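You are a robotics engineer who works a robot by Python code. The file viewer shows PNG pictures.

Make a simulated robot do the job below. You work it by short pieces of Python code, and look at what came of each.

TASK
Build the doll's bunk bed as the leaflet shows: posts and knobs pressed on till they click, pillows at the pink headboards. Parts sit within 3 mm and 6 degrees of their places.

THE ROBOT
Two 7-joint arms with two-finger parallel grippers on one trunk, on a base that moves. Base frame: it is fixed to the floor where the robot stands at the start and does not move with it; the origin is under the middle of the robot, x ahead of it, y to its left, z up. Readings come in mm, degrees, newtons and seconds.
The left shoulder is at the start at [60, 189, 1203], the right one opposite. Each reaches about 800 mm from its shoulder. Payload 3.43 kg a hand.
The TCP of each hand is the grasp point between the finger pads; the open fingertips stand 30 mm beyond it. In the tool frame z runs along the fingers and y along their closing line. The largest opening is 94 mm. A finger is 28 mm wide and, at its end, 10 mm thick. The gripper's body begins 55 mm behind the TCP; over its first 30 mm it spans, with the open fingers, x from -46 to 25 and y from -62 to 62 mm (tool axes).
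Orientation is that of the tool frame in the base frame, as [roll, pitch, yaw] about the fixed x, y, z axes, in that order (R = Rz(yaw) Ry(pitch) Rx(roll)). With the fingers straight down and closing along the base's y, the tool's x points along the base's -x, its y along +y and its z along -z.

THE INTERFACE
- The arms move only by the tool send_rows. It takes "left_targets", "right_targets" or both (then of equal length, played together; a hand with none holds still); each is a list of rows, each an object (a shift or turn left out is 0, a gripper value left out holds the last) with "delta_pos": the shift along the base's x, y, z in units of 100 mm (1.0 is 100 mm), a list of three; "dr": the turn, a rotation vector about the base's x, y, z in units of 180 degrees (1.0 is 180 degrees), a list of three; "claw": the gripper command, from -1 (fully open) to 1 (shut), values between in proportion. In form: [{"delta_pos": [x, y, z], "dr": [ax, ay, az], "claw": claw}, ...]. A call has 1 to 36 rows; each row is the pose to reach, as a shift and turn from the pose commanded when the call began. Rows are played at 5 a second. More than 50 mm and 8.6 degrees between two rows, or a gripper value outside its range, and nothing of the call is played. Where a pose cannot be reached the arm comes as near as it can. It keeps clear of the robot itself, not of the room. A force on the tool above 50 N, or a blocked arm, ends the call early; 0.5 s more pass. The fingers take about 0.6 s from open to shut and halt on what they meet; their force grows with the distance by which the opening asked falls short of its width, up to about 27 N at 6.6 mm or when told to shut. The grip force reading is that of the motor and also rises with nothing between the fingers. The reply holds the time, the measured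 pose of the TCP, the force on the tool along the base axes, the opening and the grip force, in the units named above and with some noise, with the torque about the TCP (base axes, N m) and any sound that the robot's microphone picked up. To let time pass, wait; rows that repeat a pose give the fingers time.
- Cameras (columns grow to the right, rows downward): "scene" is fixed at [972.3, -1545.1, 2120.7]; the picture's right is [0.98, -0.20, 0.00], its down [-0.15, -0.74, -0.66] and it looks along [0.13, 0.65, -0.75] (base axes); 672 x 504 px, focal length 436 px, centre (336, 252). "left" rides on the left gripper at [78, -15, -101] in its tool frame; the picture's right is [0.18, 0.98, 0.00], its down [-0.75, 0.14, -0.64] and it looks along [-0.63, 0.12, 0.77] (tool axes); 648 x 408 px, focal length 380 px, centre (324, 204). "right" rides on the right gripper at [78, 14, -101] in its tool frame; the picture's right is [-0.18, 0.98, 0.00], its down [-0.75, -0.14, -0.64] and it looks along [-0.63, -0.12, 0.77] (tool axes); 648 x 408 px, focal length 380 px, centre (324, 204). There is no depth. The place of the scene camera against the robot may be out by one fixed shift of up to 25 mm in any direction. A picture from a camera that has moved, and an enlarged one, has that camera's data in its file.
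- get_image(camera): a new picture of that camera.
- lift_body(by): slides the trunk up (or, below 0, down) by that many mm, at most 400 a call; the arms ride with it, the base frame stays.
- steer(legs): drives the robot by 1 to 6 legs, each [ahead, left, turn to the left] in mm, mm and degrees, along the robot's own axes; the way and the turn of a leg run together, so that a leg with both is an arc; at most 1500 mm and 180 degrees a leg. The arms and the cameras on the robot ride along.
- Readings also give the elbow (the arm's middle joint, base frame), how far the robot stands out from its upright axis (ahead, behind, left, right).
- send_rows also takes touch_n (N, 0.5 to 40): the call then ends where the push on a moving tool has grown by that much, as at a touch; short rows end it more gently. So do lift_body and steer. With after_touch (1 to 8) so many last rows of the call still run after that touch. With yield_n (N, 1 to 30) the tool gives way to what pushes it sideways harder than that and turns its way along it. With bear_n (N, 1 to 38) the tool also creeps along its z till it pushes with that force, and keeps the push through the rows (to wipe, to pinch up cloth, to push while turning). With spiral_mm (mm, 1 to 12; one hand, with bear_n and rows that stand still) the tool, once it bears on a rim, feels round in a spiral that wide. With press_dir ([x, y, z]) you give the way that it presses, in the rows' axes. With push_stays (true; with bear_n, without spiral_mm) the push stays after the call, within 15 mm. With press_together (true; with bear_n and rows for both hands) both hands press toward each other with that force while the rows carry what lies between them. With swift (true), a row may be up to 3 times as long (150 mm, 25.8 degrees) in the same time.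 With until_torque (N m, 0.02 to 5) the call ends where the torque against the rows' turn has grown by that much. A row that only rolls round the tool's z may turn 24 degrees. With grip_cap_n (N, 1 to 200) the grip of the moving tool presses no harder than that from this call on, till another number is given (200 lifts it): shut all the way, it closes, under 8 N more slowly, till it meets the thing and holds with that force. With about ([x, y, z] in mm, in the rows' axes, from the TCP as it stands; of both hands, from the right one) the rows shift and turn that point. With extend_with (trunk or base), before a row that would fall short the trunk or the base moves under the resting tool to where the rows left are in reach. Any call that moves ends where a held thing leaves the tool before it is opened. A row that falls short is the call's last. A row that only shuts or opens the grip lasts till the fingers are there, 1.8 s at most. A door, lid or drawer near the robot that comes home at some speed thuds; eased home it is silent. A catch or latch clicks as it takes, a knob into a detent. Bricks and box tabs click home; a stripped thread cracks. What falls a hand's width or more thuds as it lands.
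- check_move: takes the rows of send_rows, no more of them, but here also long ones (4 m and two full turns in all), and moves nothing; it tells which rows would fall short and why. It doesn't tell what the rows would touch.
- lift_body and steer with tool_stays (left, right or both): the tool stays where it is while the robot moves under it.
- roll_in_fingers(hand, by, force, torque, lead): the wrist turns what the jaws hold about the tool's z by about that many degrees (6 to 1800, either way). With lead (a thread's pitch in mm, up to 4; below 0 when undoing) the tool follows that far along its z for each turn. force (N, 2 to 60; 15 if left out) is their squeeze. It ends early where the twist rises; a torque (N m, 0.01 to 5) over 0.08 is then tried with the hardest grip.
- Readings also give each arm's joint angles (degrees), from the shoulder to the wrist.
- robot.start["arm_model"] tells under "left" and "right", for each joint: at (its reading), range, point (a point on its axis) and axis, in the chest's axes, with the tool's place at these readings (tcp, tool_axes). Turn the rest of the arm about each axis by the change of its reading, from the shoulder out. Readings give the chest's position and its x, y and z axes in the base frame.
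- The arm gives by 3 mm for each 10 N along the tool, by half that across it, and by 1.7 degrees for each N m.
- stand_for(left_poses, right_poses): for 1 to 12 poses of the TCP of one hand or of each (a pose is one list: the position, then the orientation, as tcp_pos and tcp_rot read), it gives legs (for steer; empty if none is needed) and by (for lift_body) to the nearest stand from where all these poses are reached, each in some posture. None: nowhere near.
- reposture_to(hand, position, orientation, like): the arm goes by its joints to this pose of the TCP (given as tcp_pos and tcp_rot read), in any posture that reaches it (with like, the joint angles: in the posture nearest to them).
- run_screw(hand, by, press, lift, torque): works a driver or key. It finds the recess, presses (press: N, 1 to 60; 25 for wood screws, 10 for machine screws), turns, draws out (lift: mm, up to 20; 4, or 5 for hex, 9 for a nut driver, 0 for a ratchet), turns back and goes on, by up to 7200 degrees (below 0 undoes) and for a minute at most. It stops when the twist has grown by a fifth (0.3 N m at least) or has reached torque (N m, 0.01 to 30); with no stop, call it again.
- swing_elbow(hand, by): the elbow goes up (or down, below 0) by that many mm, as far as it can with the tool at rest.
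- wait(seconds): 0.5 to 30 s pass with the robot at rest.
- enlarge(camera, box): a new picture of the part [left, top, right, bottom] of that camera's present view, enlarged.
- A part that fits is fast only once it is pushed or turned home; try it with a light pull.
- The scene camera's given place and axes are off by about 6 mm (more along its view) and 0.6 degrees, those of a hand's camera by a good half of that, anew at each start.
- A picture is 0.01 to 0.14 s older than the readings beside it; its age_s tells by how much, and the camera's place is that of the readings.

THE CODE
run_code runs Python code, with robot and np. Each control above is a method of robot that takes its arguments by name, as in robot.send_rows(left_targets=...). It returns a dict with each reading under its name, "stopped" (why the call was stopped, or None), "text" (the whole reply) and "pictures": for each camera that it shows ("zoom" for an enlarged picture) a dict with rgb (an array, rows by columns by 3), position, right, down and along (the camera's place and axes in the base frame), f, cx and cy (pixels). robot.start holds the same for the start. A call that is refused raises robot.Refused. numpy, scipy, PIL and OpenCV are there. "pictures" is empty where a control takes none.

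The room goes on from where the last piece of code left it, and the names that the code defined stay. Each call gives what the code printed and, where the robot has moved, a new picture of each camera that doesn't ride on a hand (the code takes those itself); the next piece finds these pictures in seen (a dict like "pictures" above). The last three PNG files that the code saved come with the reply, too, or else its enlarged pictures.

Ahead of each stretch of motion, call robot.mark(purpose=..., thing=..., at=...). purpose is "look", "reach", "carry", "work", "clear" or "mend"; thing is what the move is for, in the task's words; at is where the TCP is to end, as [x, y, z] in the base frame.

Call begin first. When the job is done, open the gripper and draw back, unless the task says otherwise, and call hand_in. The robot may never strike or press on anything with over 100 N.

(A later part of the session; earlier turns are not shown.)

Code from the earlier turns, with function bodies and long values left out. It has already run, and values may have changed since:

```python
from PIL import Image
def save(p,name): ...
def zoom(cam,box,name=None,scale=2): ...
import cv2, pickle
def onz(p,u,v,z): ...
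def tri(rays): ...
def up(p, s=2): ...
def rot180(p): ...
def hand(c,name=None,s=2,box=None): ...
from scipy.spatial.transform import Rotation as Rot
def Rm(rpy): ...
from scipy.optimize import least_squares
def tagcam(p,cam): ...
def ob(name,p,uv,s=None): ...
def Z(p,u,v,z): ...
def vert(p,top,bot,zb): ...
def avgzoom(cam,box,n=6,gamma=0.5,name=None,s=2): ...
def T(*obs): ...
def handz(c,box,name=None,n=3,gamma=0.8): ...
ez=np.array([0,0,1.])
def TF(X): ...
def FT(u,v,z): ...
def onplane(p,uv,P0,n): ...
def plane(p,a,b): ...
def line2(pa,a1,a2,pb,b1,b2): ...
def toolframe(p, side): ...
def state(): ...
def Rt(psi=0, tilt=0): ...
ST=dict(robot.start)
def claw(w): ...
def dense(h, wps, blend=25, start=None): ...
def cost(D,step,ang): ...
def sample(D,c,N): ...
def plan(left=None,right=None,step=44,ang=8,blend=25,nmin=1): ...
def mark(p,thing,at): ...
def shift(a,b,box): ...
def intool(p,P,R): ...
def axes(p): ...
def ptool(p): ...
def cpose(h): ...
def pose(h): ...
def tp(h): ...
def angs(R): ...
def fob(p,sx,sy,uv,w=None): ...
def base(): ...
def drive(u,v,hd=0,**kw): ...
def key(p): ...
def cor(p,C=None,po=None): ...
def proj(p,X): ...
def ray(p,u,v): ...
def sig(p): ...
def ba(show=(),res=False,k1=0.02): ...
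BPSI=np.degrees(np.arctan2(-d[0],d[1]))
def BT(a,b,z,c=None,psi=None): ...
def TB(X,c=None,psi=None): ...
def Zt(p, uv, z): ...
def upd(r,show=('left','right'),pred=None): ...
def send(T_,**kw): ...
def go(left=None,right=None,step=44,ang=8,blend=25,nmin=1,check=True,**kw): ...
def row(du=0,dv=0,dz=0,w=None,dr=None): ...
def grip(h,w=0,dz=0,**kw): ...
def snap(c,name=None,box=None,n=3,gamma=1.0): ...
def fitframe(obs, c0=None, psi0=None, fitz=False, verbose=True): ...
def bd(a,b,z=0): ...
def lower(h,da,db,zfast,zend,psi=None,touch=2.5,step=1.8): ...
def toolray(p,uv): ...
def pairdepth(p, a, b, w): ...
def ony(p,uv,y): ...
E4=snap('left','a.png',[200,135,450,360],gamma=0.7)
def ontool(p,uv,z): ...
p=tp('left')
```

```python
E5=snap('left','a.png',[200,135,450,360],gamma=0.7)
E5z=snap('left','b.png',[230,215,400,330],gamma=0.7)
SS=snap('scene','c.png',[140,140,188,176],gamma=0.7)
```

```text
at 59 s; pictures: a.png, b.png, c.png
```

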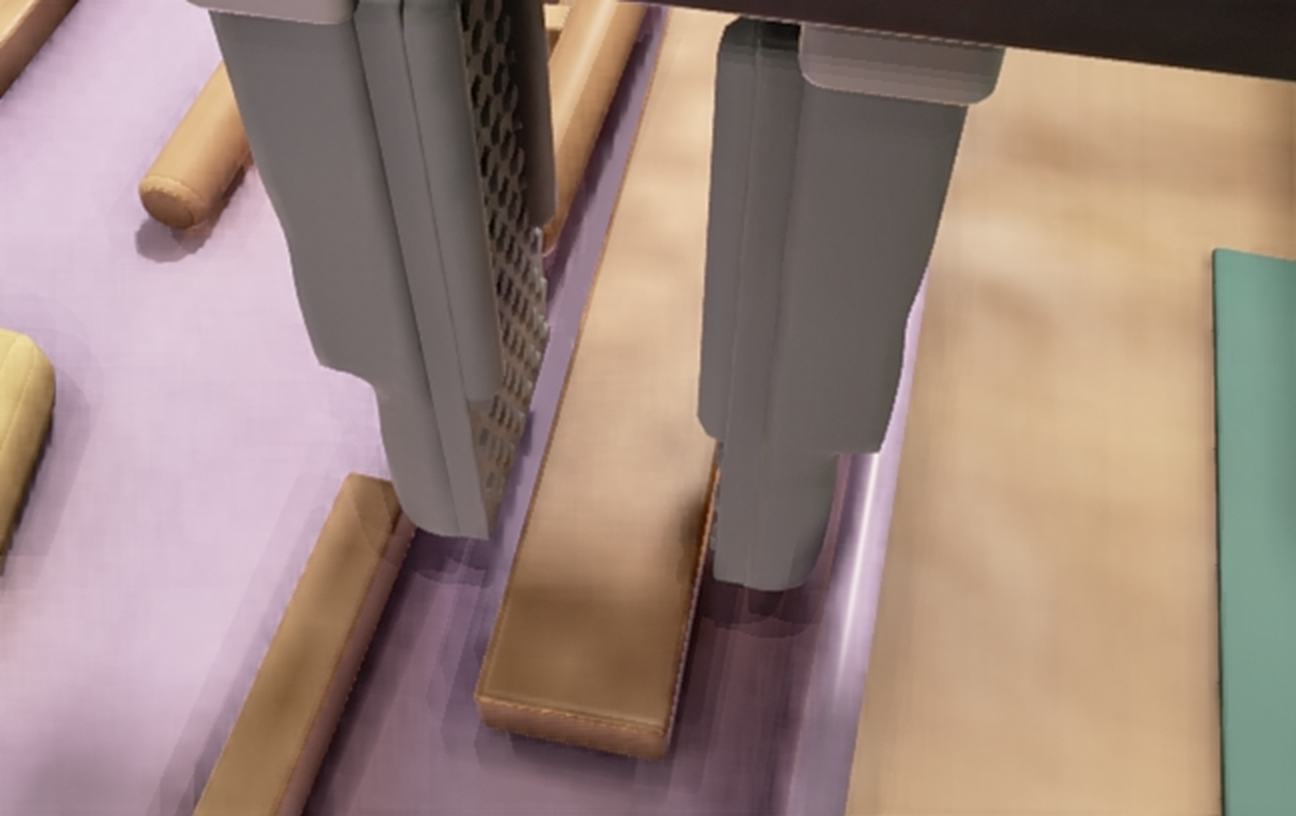

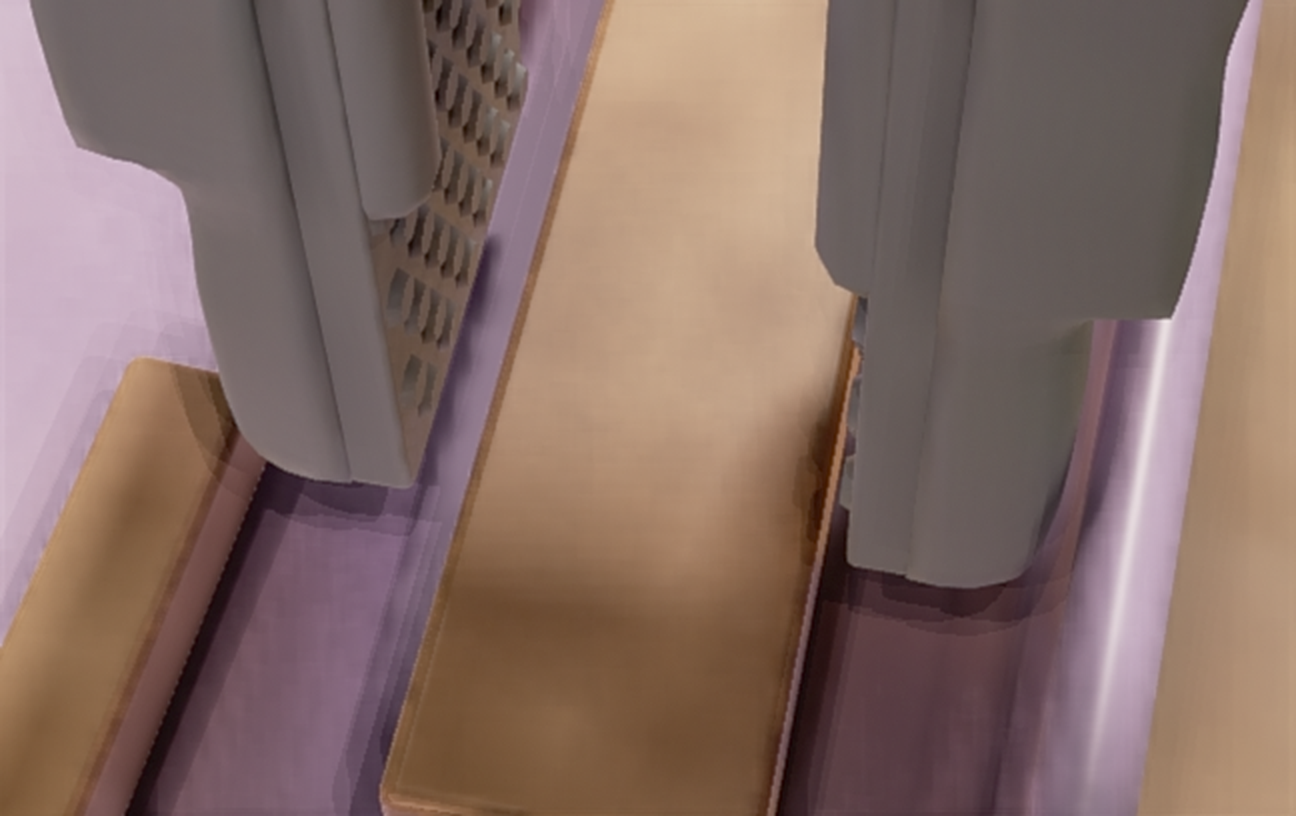

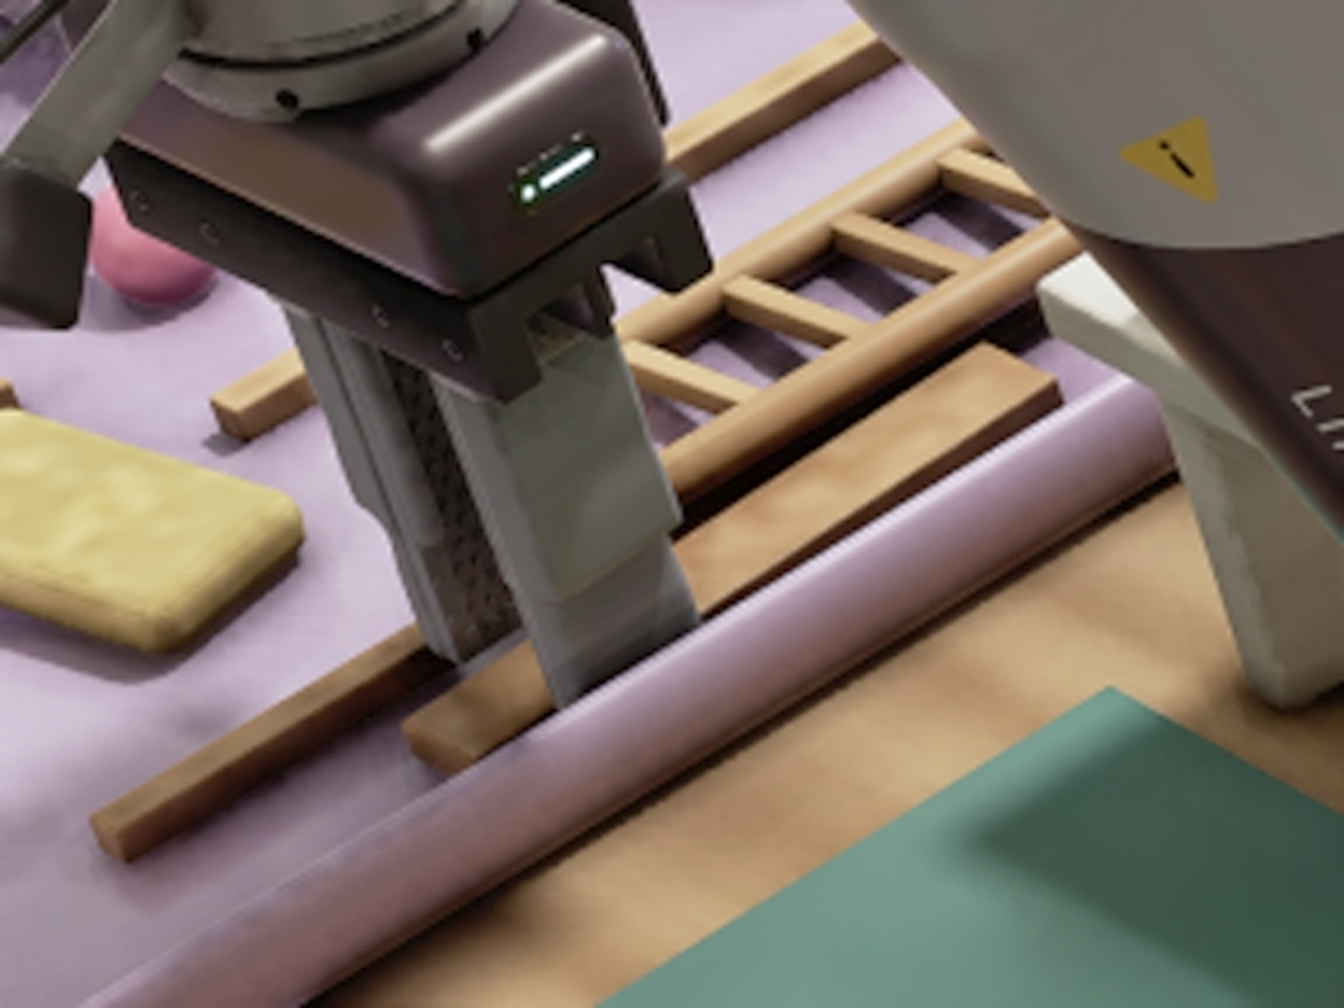

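```python
mark('mend','slat',(582.5,-43.2,798))
send({'left_targets':[row(0,-0.4,2,dr=(0,0,-1)),row(-0.5,-1.0,2,dr=(0,0,-2)),row(-0.5,-1.0,1,dr=(0,0,-2))]})
p=tp('left');go(left=[((p[0],p[1],797.6),)],step=2.0,touch_n=4)
E5=snap('left','a.png',[200,135,450,360],gamma=0.7)
```

```text
t=60.0 stopped= 
left: T[582.7 -43.1 805.5] (meas[0.6 0.2 0.2]) ang[0.14, 0.06, 1.59] w23.0 g0.0 F[-0.2  0.1  0.5] M[-0.02, 0.04, -0.03]
t=61.6 stopped= 
left: T[583.1 -43.6 797.7] (meas[ 0.6 -0.7  0.1]) ang[0.14, 0.05, 1.61] w23.0 g0.0 F[ 0.7 -0.5 -0.2] M[0.01, -0.02, 0.01]
at 62 s; pictures: scene, a.png
```

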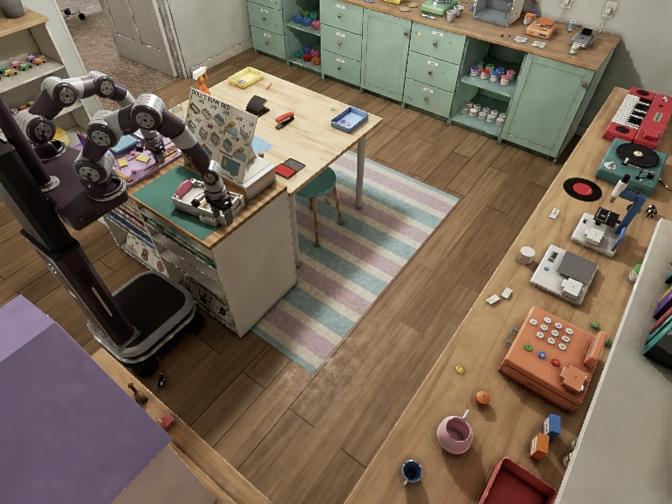

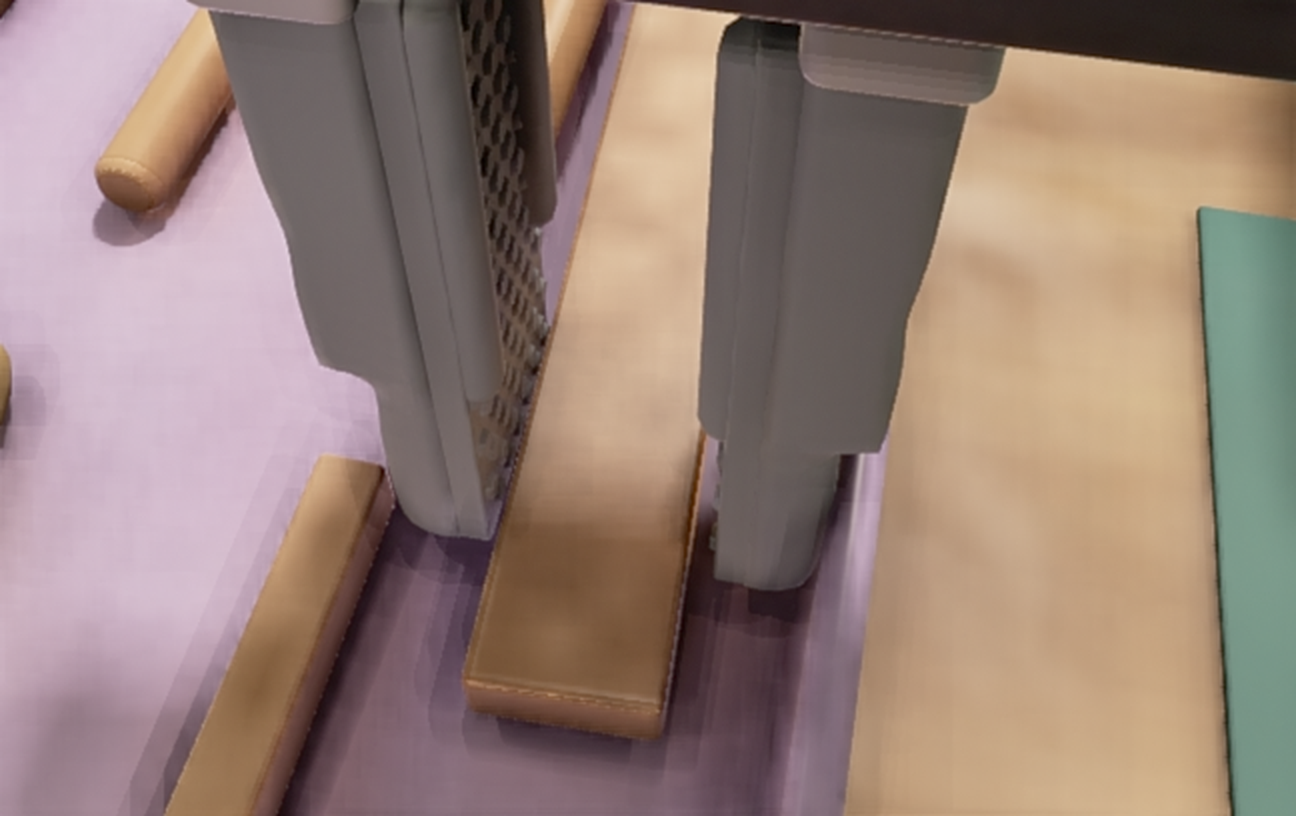

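```python
grip('left',0);assert 17<ST['left_gripper_width']<20
p=tp('left');tg=BT(-68+30.5,74.8,855)
mark('carry','slat',BT(-37.5,74.8,832))
go(left=[((p[0],p[1],840),),((500,-90,905),),((tg[0],tg[1]+15,905),Rt(BPSI)),((tg[0],tg[1],870),),(tg,)],blend=35);
F1=snap('left','a.png');F1z=snap('left','b.png',[160,215,460,408],gamma=.8)
```

```text
t=62.2 stopped= {'left_mean force': [0.13, -0.13, -0.16], 'right_mean force': [-0.07, 0.11, -0.2]}
left: T[583.5 -43.9 797.8] (meas[ 0.6 -0.4  0.2]) ang[0.16, 0.07, 1.62] w19.0 g27.0 F[-0.6  1.1 -0.9] M[-0.01, -0.03, -0.01]
t=65.3 stopped= 
left: T[ 466.9 -401.9  853.2] (meas[-0.1  0.2 -0.1]) ang[-0.48, 0.09, 11.34] w19.0 g26.6 F[-0.   0.1 -0.6] M[-0.01, 0.05, 0.02]
at 65 s; pictures: scene, a.png, b.png
```

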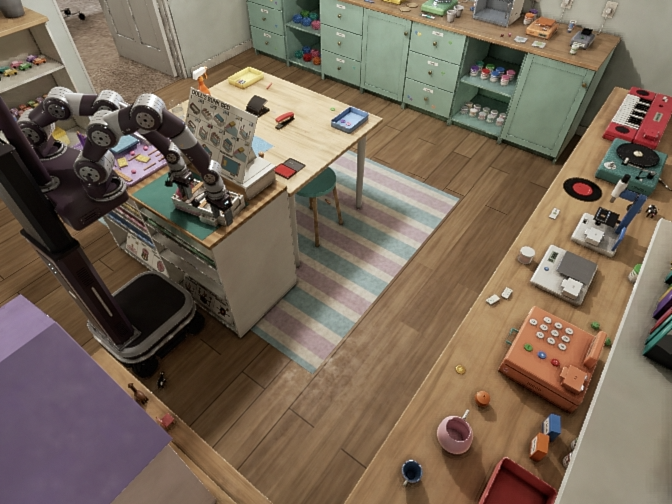

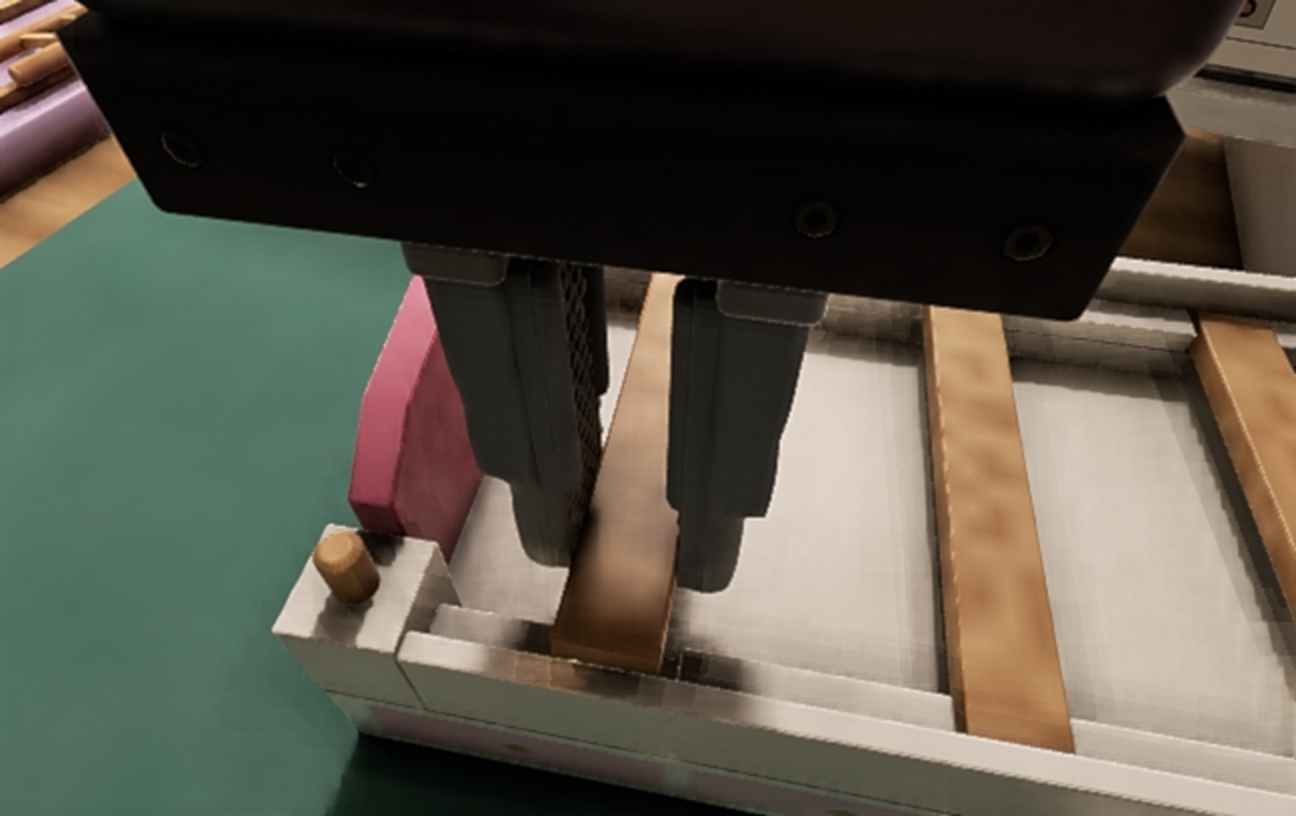

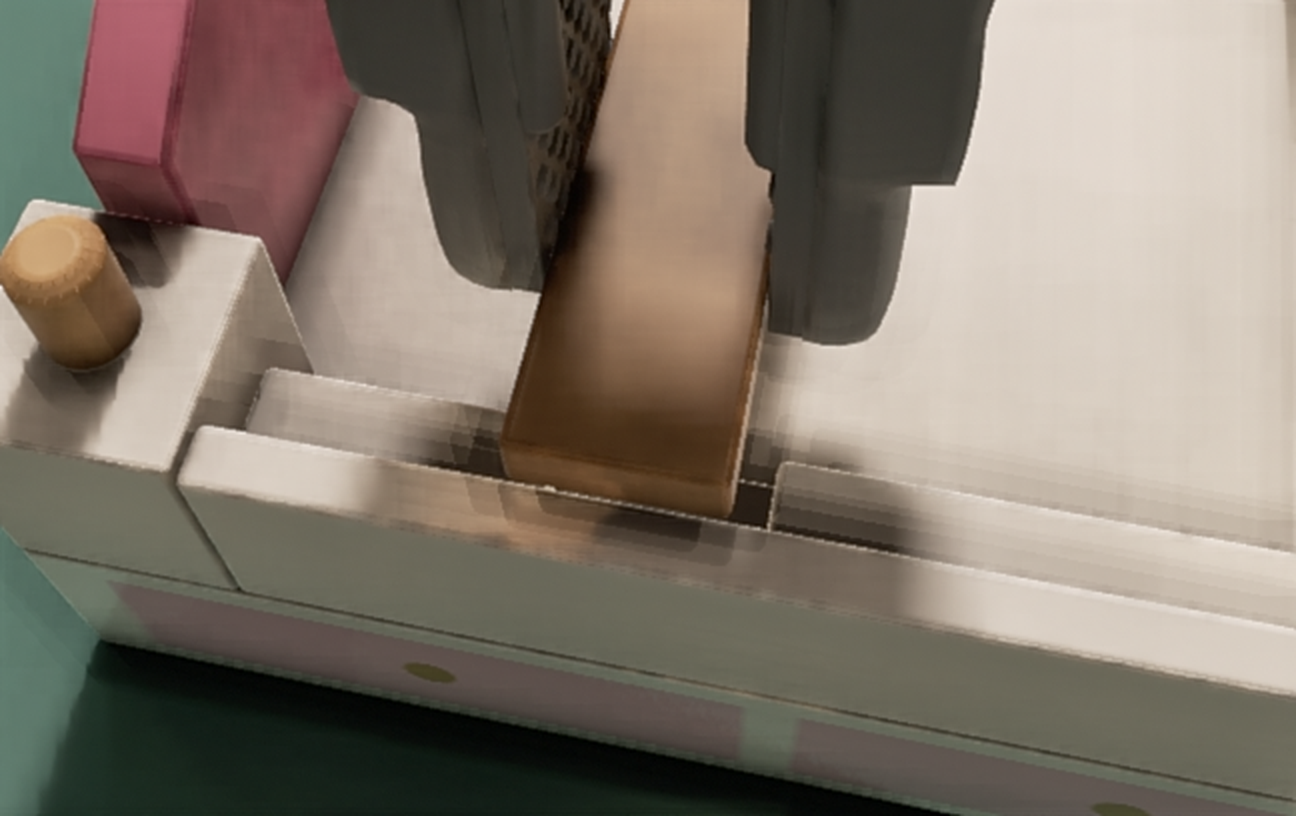

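```python
c,psi=fitframe([(F1z,(-58.4,63.8,807),(779,462)),(F1z,(-51,115.8,820.5),(260,238)),(F1z,(-74.6,115.8,820.5),(170,472)),(F1z,(-62.8,127.7,833.5),(47,252)),(F1,(-58.4,11,807),(948,693)),(F1,(58.4,-63.8,807),(1196,338)),(F1,(-74.6,139.4,820.5),(272,630))],fitz=True)
e=pairdepth(F1z,(500,441),(737,480),19.8);print(e)
P,R=ptool(F1z);print([TB(TF(P+R@x),c,psi) for x in e],TB(tp('left'),c,psi),[TB(Zt(F1z,uv,820.5),c,psi) for uv in [(520,483),(768,530)]])
```

```text
frame [ 520.6 -469.5] 11.31 dz 0.34 res [[-0.1, 0.6], [0.8, -1.4], [-3.2, -0.8], [1.4, 1.0], [0.7, 3.4], [-2.5, -1.0], [-0.5, -0.2]]
(array([30.4,  9.7, 24. ]), array([ 30.1, -10.1,  24. ]))
[array([-69.9,  86.3, 829.1]), array([-69.5,  66.5, 829.2])] [-39.4  76.8 853.2] [array([-69.8,  85.3, 820.5]), array([-69.8,  63.6, 820.5])]
at 65 s; pictures: none, as the robot has not moved
```

```python
p=tp('left')+bd(1.4,-1.8)
go(left=[(p,Rt(11.4))],nmin=2)
F2z=snap('left','a.png',[160,215,460,408],gamma=.8)
```

```text
t=66.0 stopped= 
left: T[ 469.2 -403.8  853. ] (meas[ 0.5 -0.3 -0.1]) ang[0.33, -0.12, 11.48] w19.0 g27.1 F[ 0.5  0.1 -0.3] M[-0.03, 0.03, 0.0]
at 66 s; pictures: scene, a.png
```

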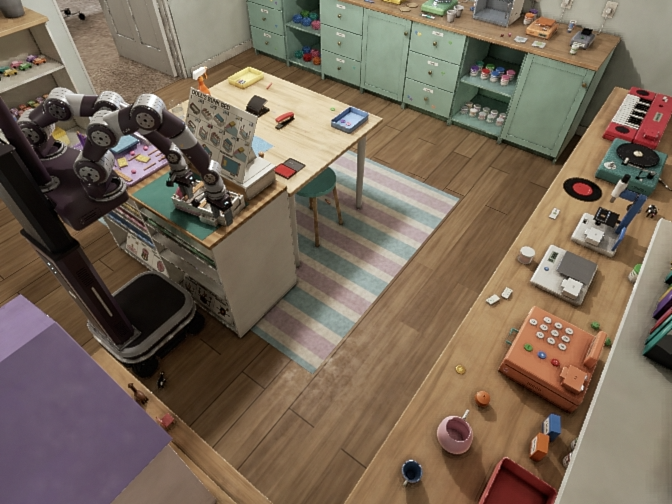

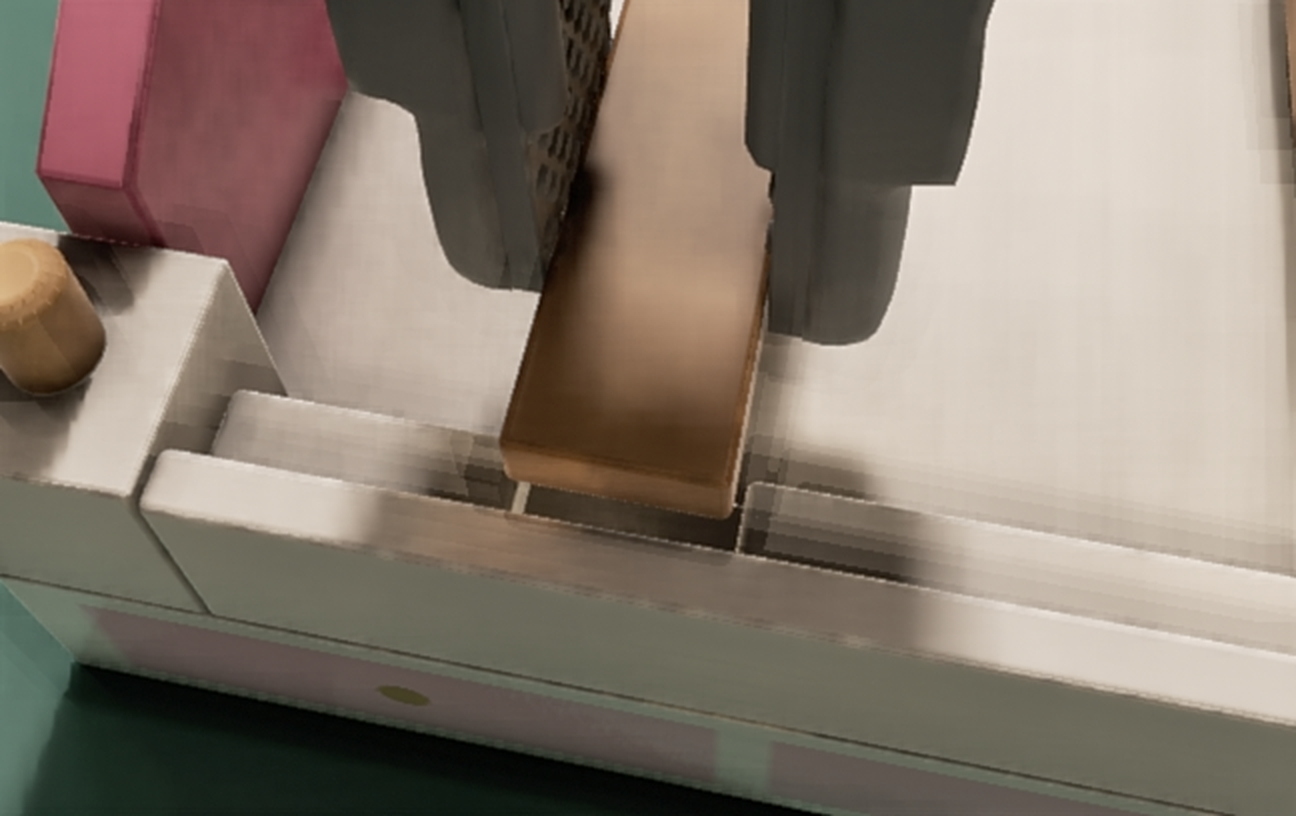

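```python
c,psi=fitframe([(F2z,(-58.4,63.8,807),(748,482)),(F2z,(-51,115.8,820.5),(226,260)),(F2z,(-74.6,115.8,820.5),(128,496))])
P,R=ptool(F2z);print([TB(TF(P+R@x),c,psi) for x in e],psi,[TB(Zt(F2z,uv,820.5),c,psi) for uv in [(512,513),(737,553)]],[TB(Zt(F2z,uv,807),c,psi) for uv in [(512,511),(737,551)]])
```

```text
frame [ 520.7 -468.1] 11.82 dz -0.18 res [[0.6, -0.1], [0.3, -0.8], [-1.0, 0.6]]
[array([-67.6,  83.6, 828.9]), array([-67.4,  63.8, 828.8])] 11.821109840693847 [array([-70.2,  82.7, 820.5]), array([-70.2,  63.2, 820.5])] [array([-65.2,  85.3, 807. ]), array([-65.2,  63.9, 807. ])]
at 66 s; pictures: none, as the robot has not moved
```

```python
d=bd(-1.3,1.0)
send({'left_targets':[row(d[0],d[1],0)]*2+[row(d[0],d[1],-z) for z in np.arange(1.5,26,2.2)]},touch_n=2.5)
F3z=snap('left','a.png',[160,215,460,408],gamma=.8)
```

```text
t=67.6 stopped=stopped in row 6 (left hand): the force on the tool changed by as much as was asked; the commanded pose now li 
left: T[ 468.3 -404.8  851.4] (meas[ 0.1 -0.6  0. ]) ang[0.32, -0.12, 11.49] w19.0 g27.3 F[1.  0.5 0.3] M[0.01, -0.01, -0.03]
at 68 s; pictures: scene, a.png
```

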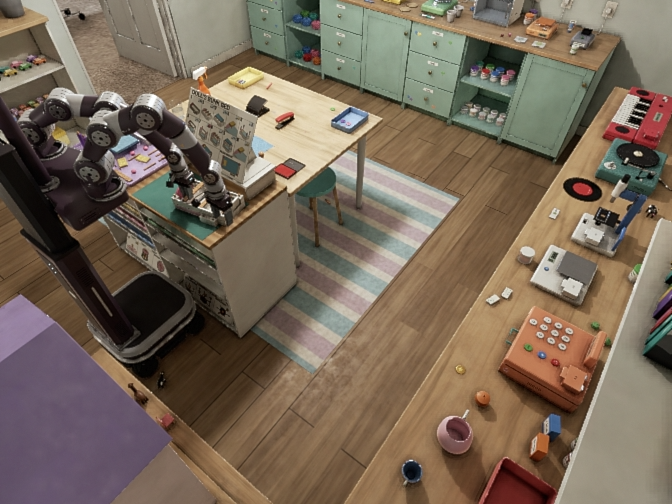

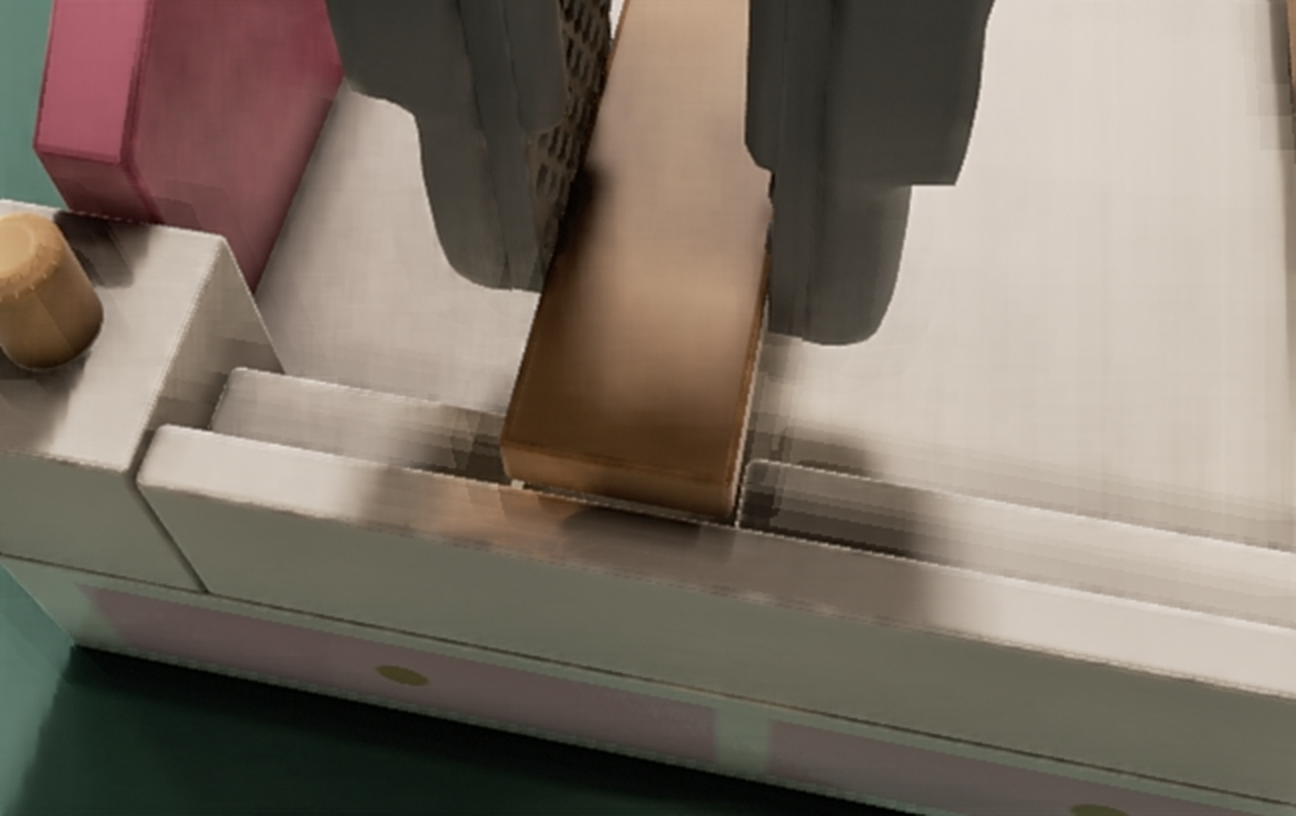

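```python
d=bd(1.1,1.2)
send({'left_targets':[row(d[0]*s,d[1]*s) for s in (.3,.6,.85,1)]+[row(d[0],d[1])]*7},bear_n=3)
F3z=snap('left','a.png',[160,215,460,408],gamma=.8)
```

```text
t=70.1 stopped= {'left_mean force': [0.05, 0.07, -0.15], 'right_mean force': [0.12, -0.12, 0.05]}
left: T[ 469.1 -405.4  838.5] (meas[0. 0. 0.]) ang[0.3, -0.14, 11.48] w19.0 g27.3 F[ 0.4 -0.3 -0.2] M[0.04, -0.02, -0.03]
at 70 s; pictures: scene, a.png
```

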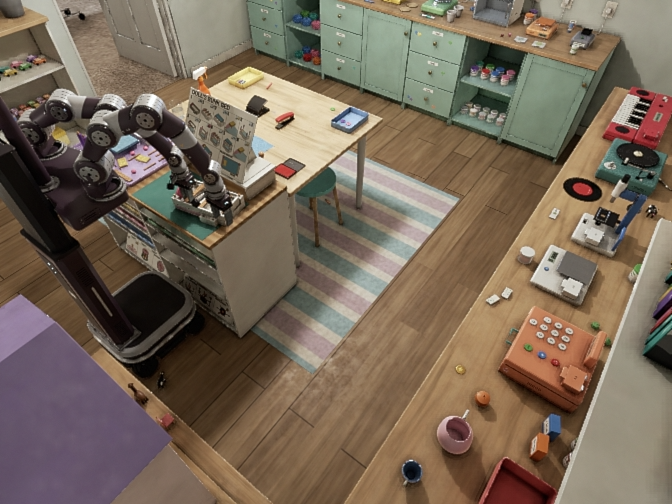

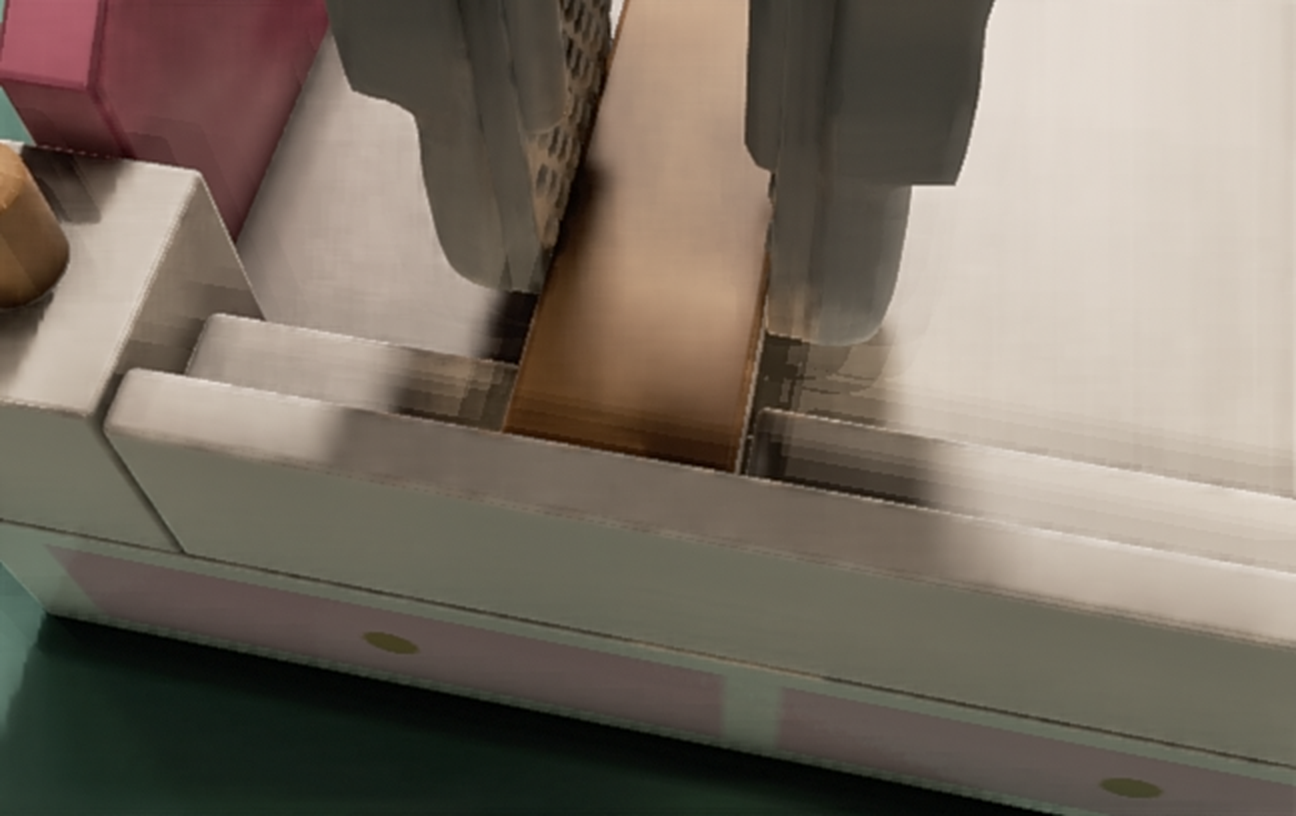

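```python
send({'left_targets':[row()]*7},bear_n=3)
F3z=snap('left','a.png',[160,215,460,408],gamma=.8)
```

```text
t=71.8 stopped= {'left_mean force': [-0.02, -0.25, 0.31], 'right_mean force': [0.08, -0.11, -0.2]}
left: T[ 469.4 -404.5  833.5] (meas[0. 0. 0.]) ang[0.28, -0.11, 11.47] w19.0 g26.9 F[-0.9  0.9  4.7] M[-0.01, 0.01, -0.02]
at 72 s; pictures: scene, a.png
```

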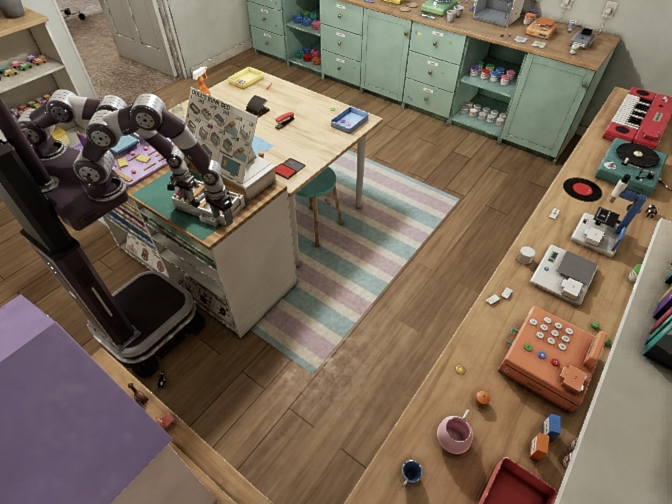

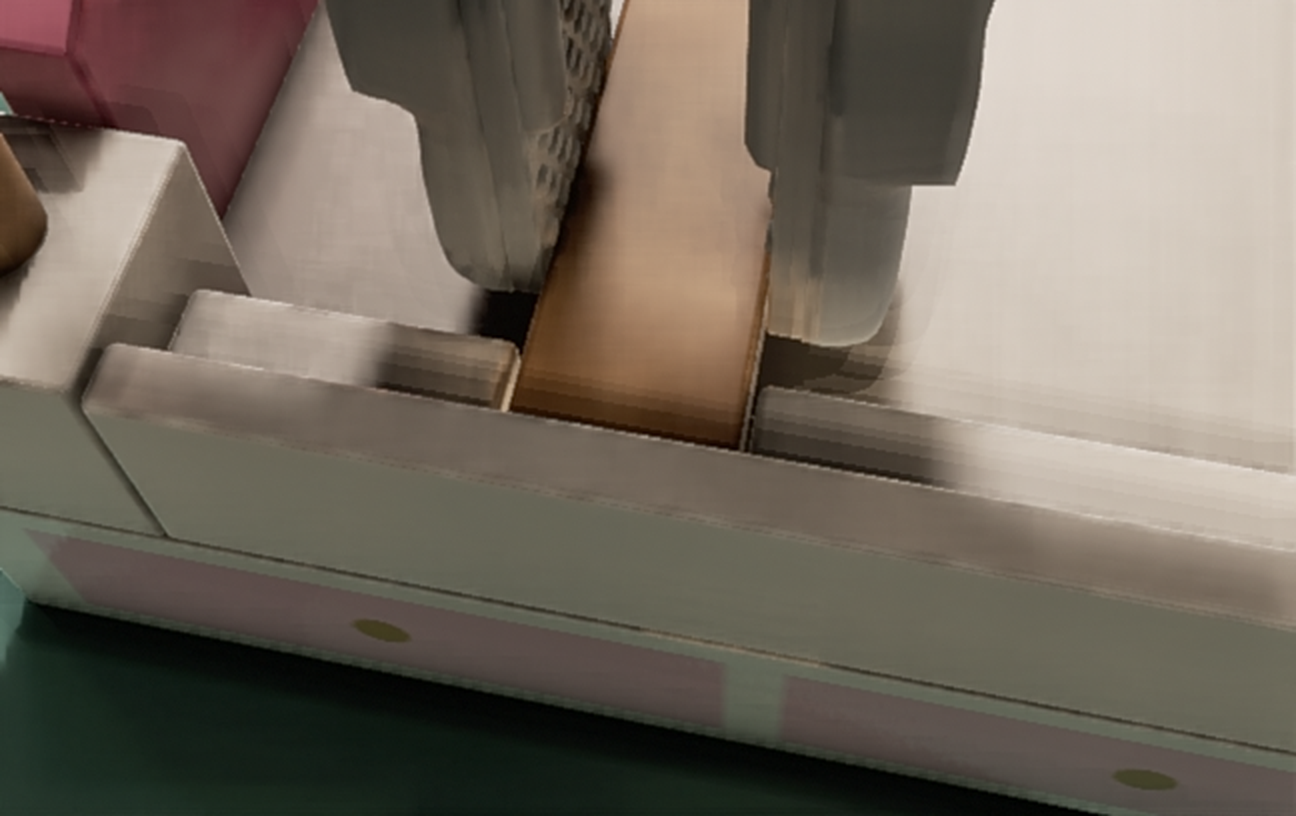

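```python
mark('clear','slat',(469,-404,900))
send({'left_targets':[row(dz=1.5,w=30)]*2+[row(dz=12,w=30),row(dz=45,w=34),row(dz=75,w=50)]})
F4=snap('left','a.png')
def chk(left=None,right=None):
    T_={}
    for h,w in(('left',left),('right',right)):
        if w:
            P,R=pose(h);T_[h+'_targets']=[{'delta_pos':((FT(*x[0])-P)/100).tolist(),'dr':(Rot.from_matrix(x[1]@R.T).as_rotvec()/np.pi).tolist()} for x in w]
    return robot.check_move(**T_)['text']
for sgn in (90,-90):
  print(sgn,chk([((468,-241,930),Rt(0)),((474,-241,829),Rt(0)),((444,-241,905),Rt(0)),(BT(-78,0,905),Rt(BPSI)),(BT(-78,0,851),Rt(BPSI)),(BT(-78,0,963),Rt(BPSI))],
          [((632,-241,930),Rt(sgn)),((626,-241,829),Rt(sgn)),((596,-241,905),Rt(sgn)),(BT(74.5,0,905),Rt(BPSI+sgn)),(BT(74.5,0,851),Rt(BPSI+sgn)),(BT(74.5,0,963),Rt(BPSI+sgn))]))
```

```text
t=73.2 stopped= 
left: T[ 468.6 -404.4  906.6] (meas[-0.5  0.  -0.3]) ang[0.34, -0.11, 11.47] w49.8 g0.0 F[-0.5  0.2  0.3] M[-0.01, 0.01, 0.03]
90 every row is in reach
-90 every row is in reach
at 73 s; pictures: scene, a.png
```

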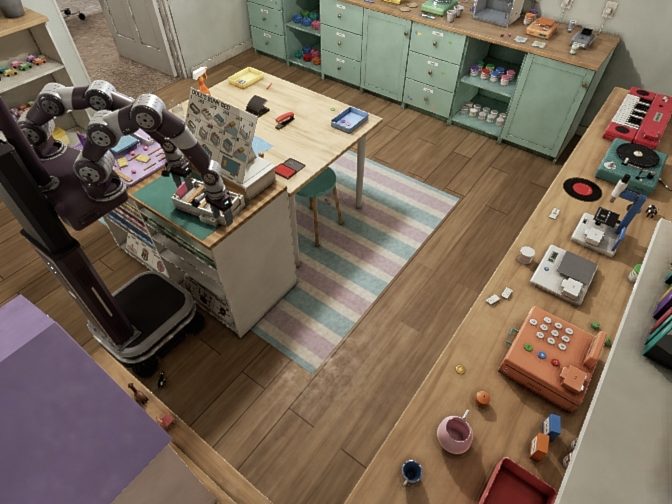

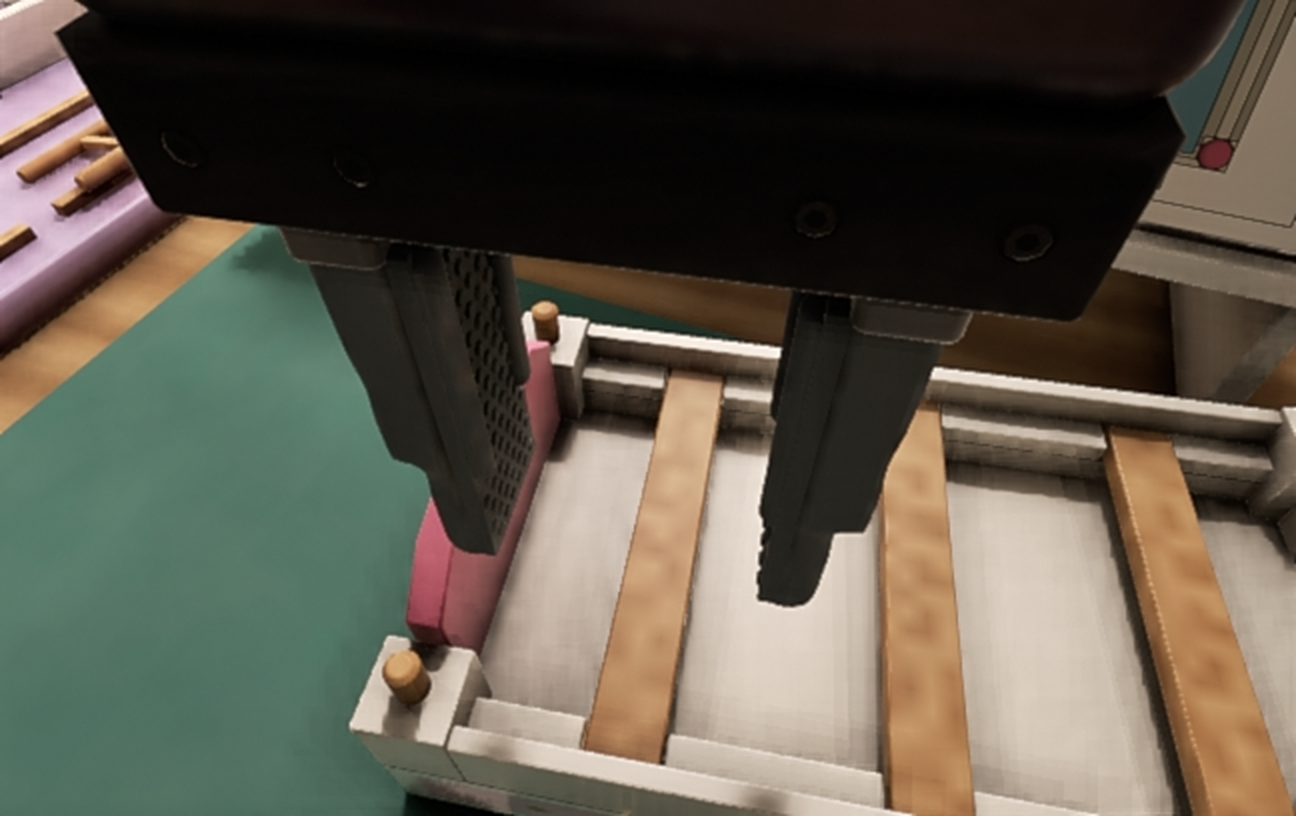

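```python
print(chk([((468,-241,930),Rt(0))],[((500,-241,930),Rt(90))]))
for d in (120,135,145): print(d,chk([((468,-241,930),Rt(0))],[((468+d,-241,930),Rt(90))])[:200])
def arm(h,tcp,basep=(96.5,-241.4),hd=0,zs=1203.):
    # planar model, tool down: shoulder, j3, j4, wrist, tcp (table frame)
    s=np.radians(hd);sy=189 if h=='left' else -189
    S=np.array([basep[0]+59*np.cos(s)-sy*np.sin(s),basep[1]+59*np.sin(s)+sy*np.cos(s),zs])
    W=np.array(tcp,float)+[0,0,205];d=W[:2]-S[:2];r=np.linalg.norm(d);e=np.r_[d/r,0];dz=W[2]-zs
    def f(q):
        a1,a2,a3=q[0],q[0]+q[1],q[0]+q[1]+q[2]
        return [159*np.sin(a1)+162*np.sin(a2)+272*np.sin(a3)-r,159*np.cos(a1)+162*np.cos(a2)+272*np.cos(a3)-dz,(q[1]-.25*q[2])*5]
    q=least_squares(f,[.6,.4,1.5]).x;a=np.cumsum(q);pts=[S]
    for L,x in zip((159,162,272),a): pts.append(pts[-1]+L*(np.sin(x)*e+np.cos(x)*ez))
    return np.array(pts+[np.array(tcp,float)+[0,0,100]])
def mind(A,B):
    s=lambda P:np.concatenate([np.linspace(P[i],P[i+1],30) for i in range(len(P)-1)])
    a,b=s(A),s(B);D=np.linalg.norm(a[:,None]-b[None],axis=2);i,j=np.unravel_index(D.argmin(),D.shape);return round(D.min()),i/30,j/30
for l,r in [((474,-241,829),(626,-241,829)),(BT(-78,0,851),BT(74.5,0,851)),(BT(-78,25,851),BT(74.5,25,851)),(BT(-78,0,963),BT(74.5,0,963))]:
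    print(mind(arm('left',l),arm('right',r)))
```

```text
right hand would fall short: row 1 (row 1: the arm would meet the other arm; short by 115.0 mm and 20.0 degrees; the last pose is in reach with the trunk moved by -150.0 mm; with extend_with the robot looks for a place from which the rows are in reach)
120 every row is in reach
135 every row is in reach
145 every row is in reach
(88, np.float64(2.5), np.float64(2.2333333333333334))
(118, np.float64(2.2), np.float64(1.2333333333333334))
(110, np.float64(2.2), np.float64(1.3))
(108, np.float64(2.3333333333333335), np.float64(1.3666666666666667))
at 73 s; pictures: scene
```

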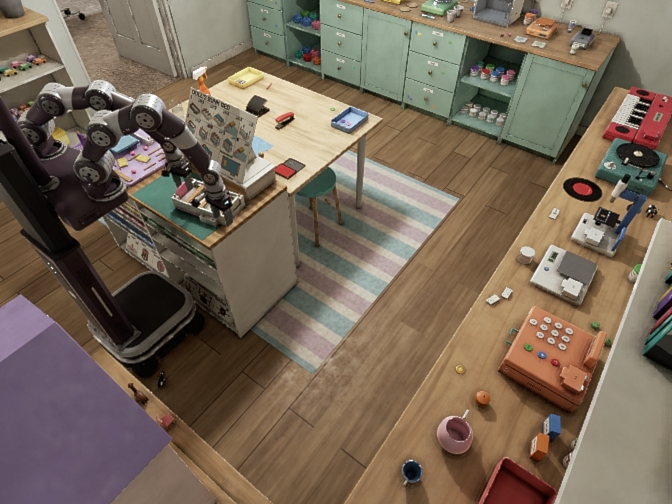

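```python
for rel in (60,0,-60,-120,-180,-230):
    print(rel,[mind(arm('left',(474+du,-241+rel,z)),arm('right',(626+du,-241+rel,z)))[0] for du,z in((0,829),(11,816),(-30,905))])
print(ST['left_joint angles'],ST['right_joint angles'])
```

```text
60 [85, 83, 95]
0 [88, 85, 99]
-60 [98, 95, 107]
-120 [109, 108, 113]
-180 [118, 118, 114]
-230 [124, 121, 118]
[-48.5, 49.5, 25.7, 69.8, -0.3, 35.1, 59.8] [51.1, 33.7, 23.6, 98.9, 0.2, 23.9, -51.0]
at 73 s; pictures: none, as the robot has not moved
```

```python
def draw(p,polys,name,col=(0,255,0)):
    im=p['rgb'].copy();q=cor(p,None,{})
    for P in polys:
        uv=proj(q,np.array([FT(*x) for x in P]));cv2.polylines(im,[np.round(uv*16).astype(np.int32)],False,col,1,cv2.LINE_AA,4)
    Image.fromarray(im).save(name)
rect=[[(-140,-30,0),(335,-30,0),(335,730,0),(-140,730,0),(-140,-30,0)]]
p=snap('scene',None,[0,130,200,310],gamma=.6);draw(p,rect,'a.png')
p0=up(robot.start['pictures']['scene'],5);p0['cam']='scene';p0['rgb']=(255*(p0['rgb'][:1700,:1000]/255.)**.6).astype(np.uint8);draw(p0,rect,'b.png')
Image.open('b.png').crop((0,600,1000,1700)).save('b.png')
```

```text
at 73 s; pictures: a.png, b.png
```

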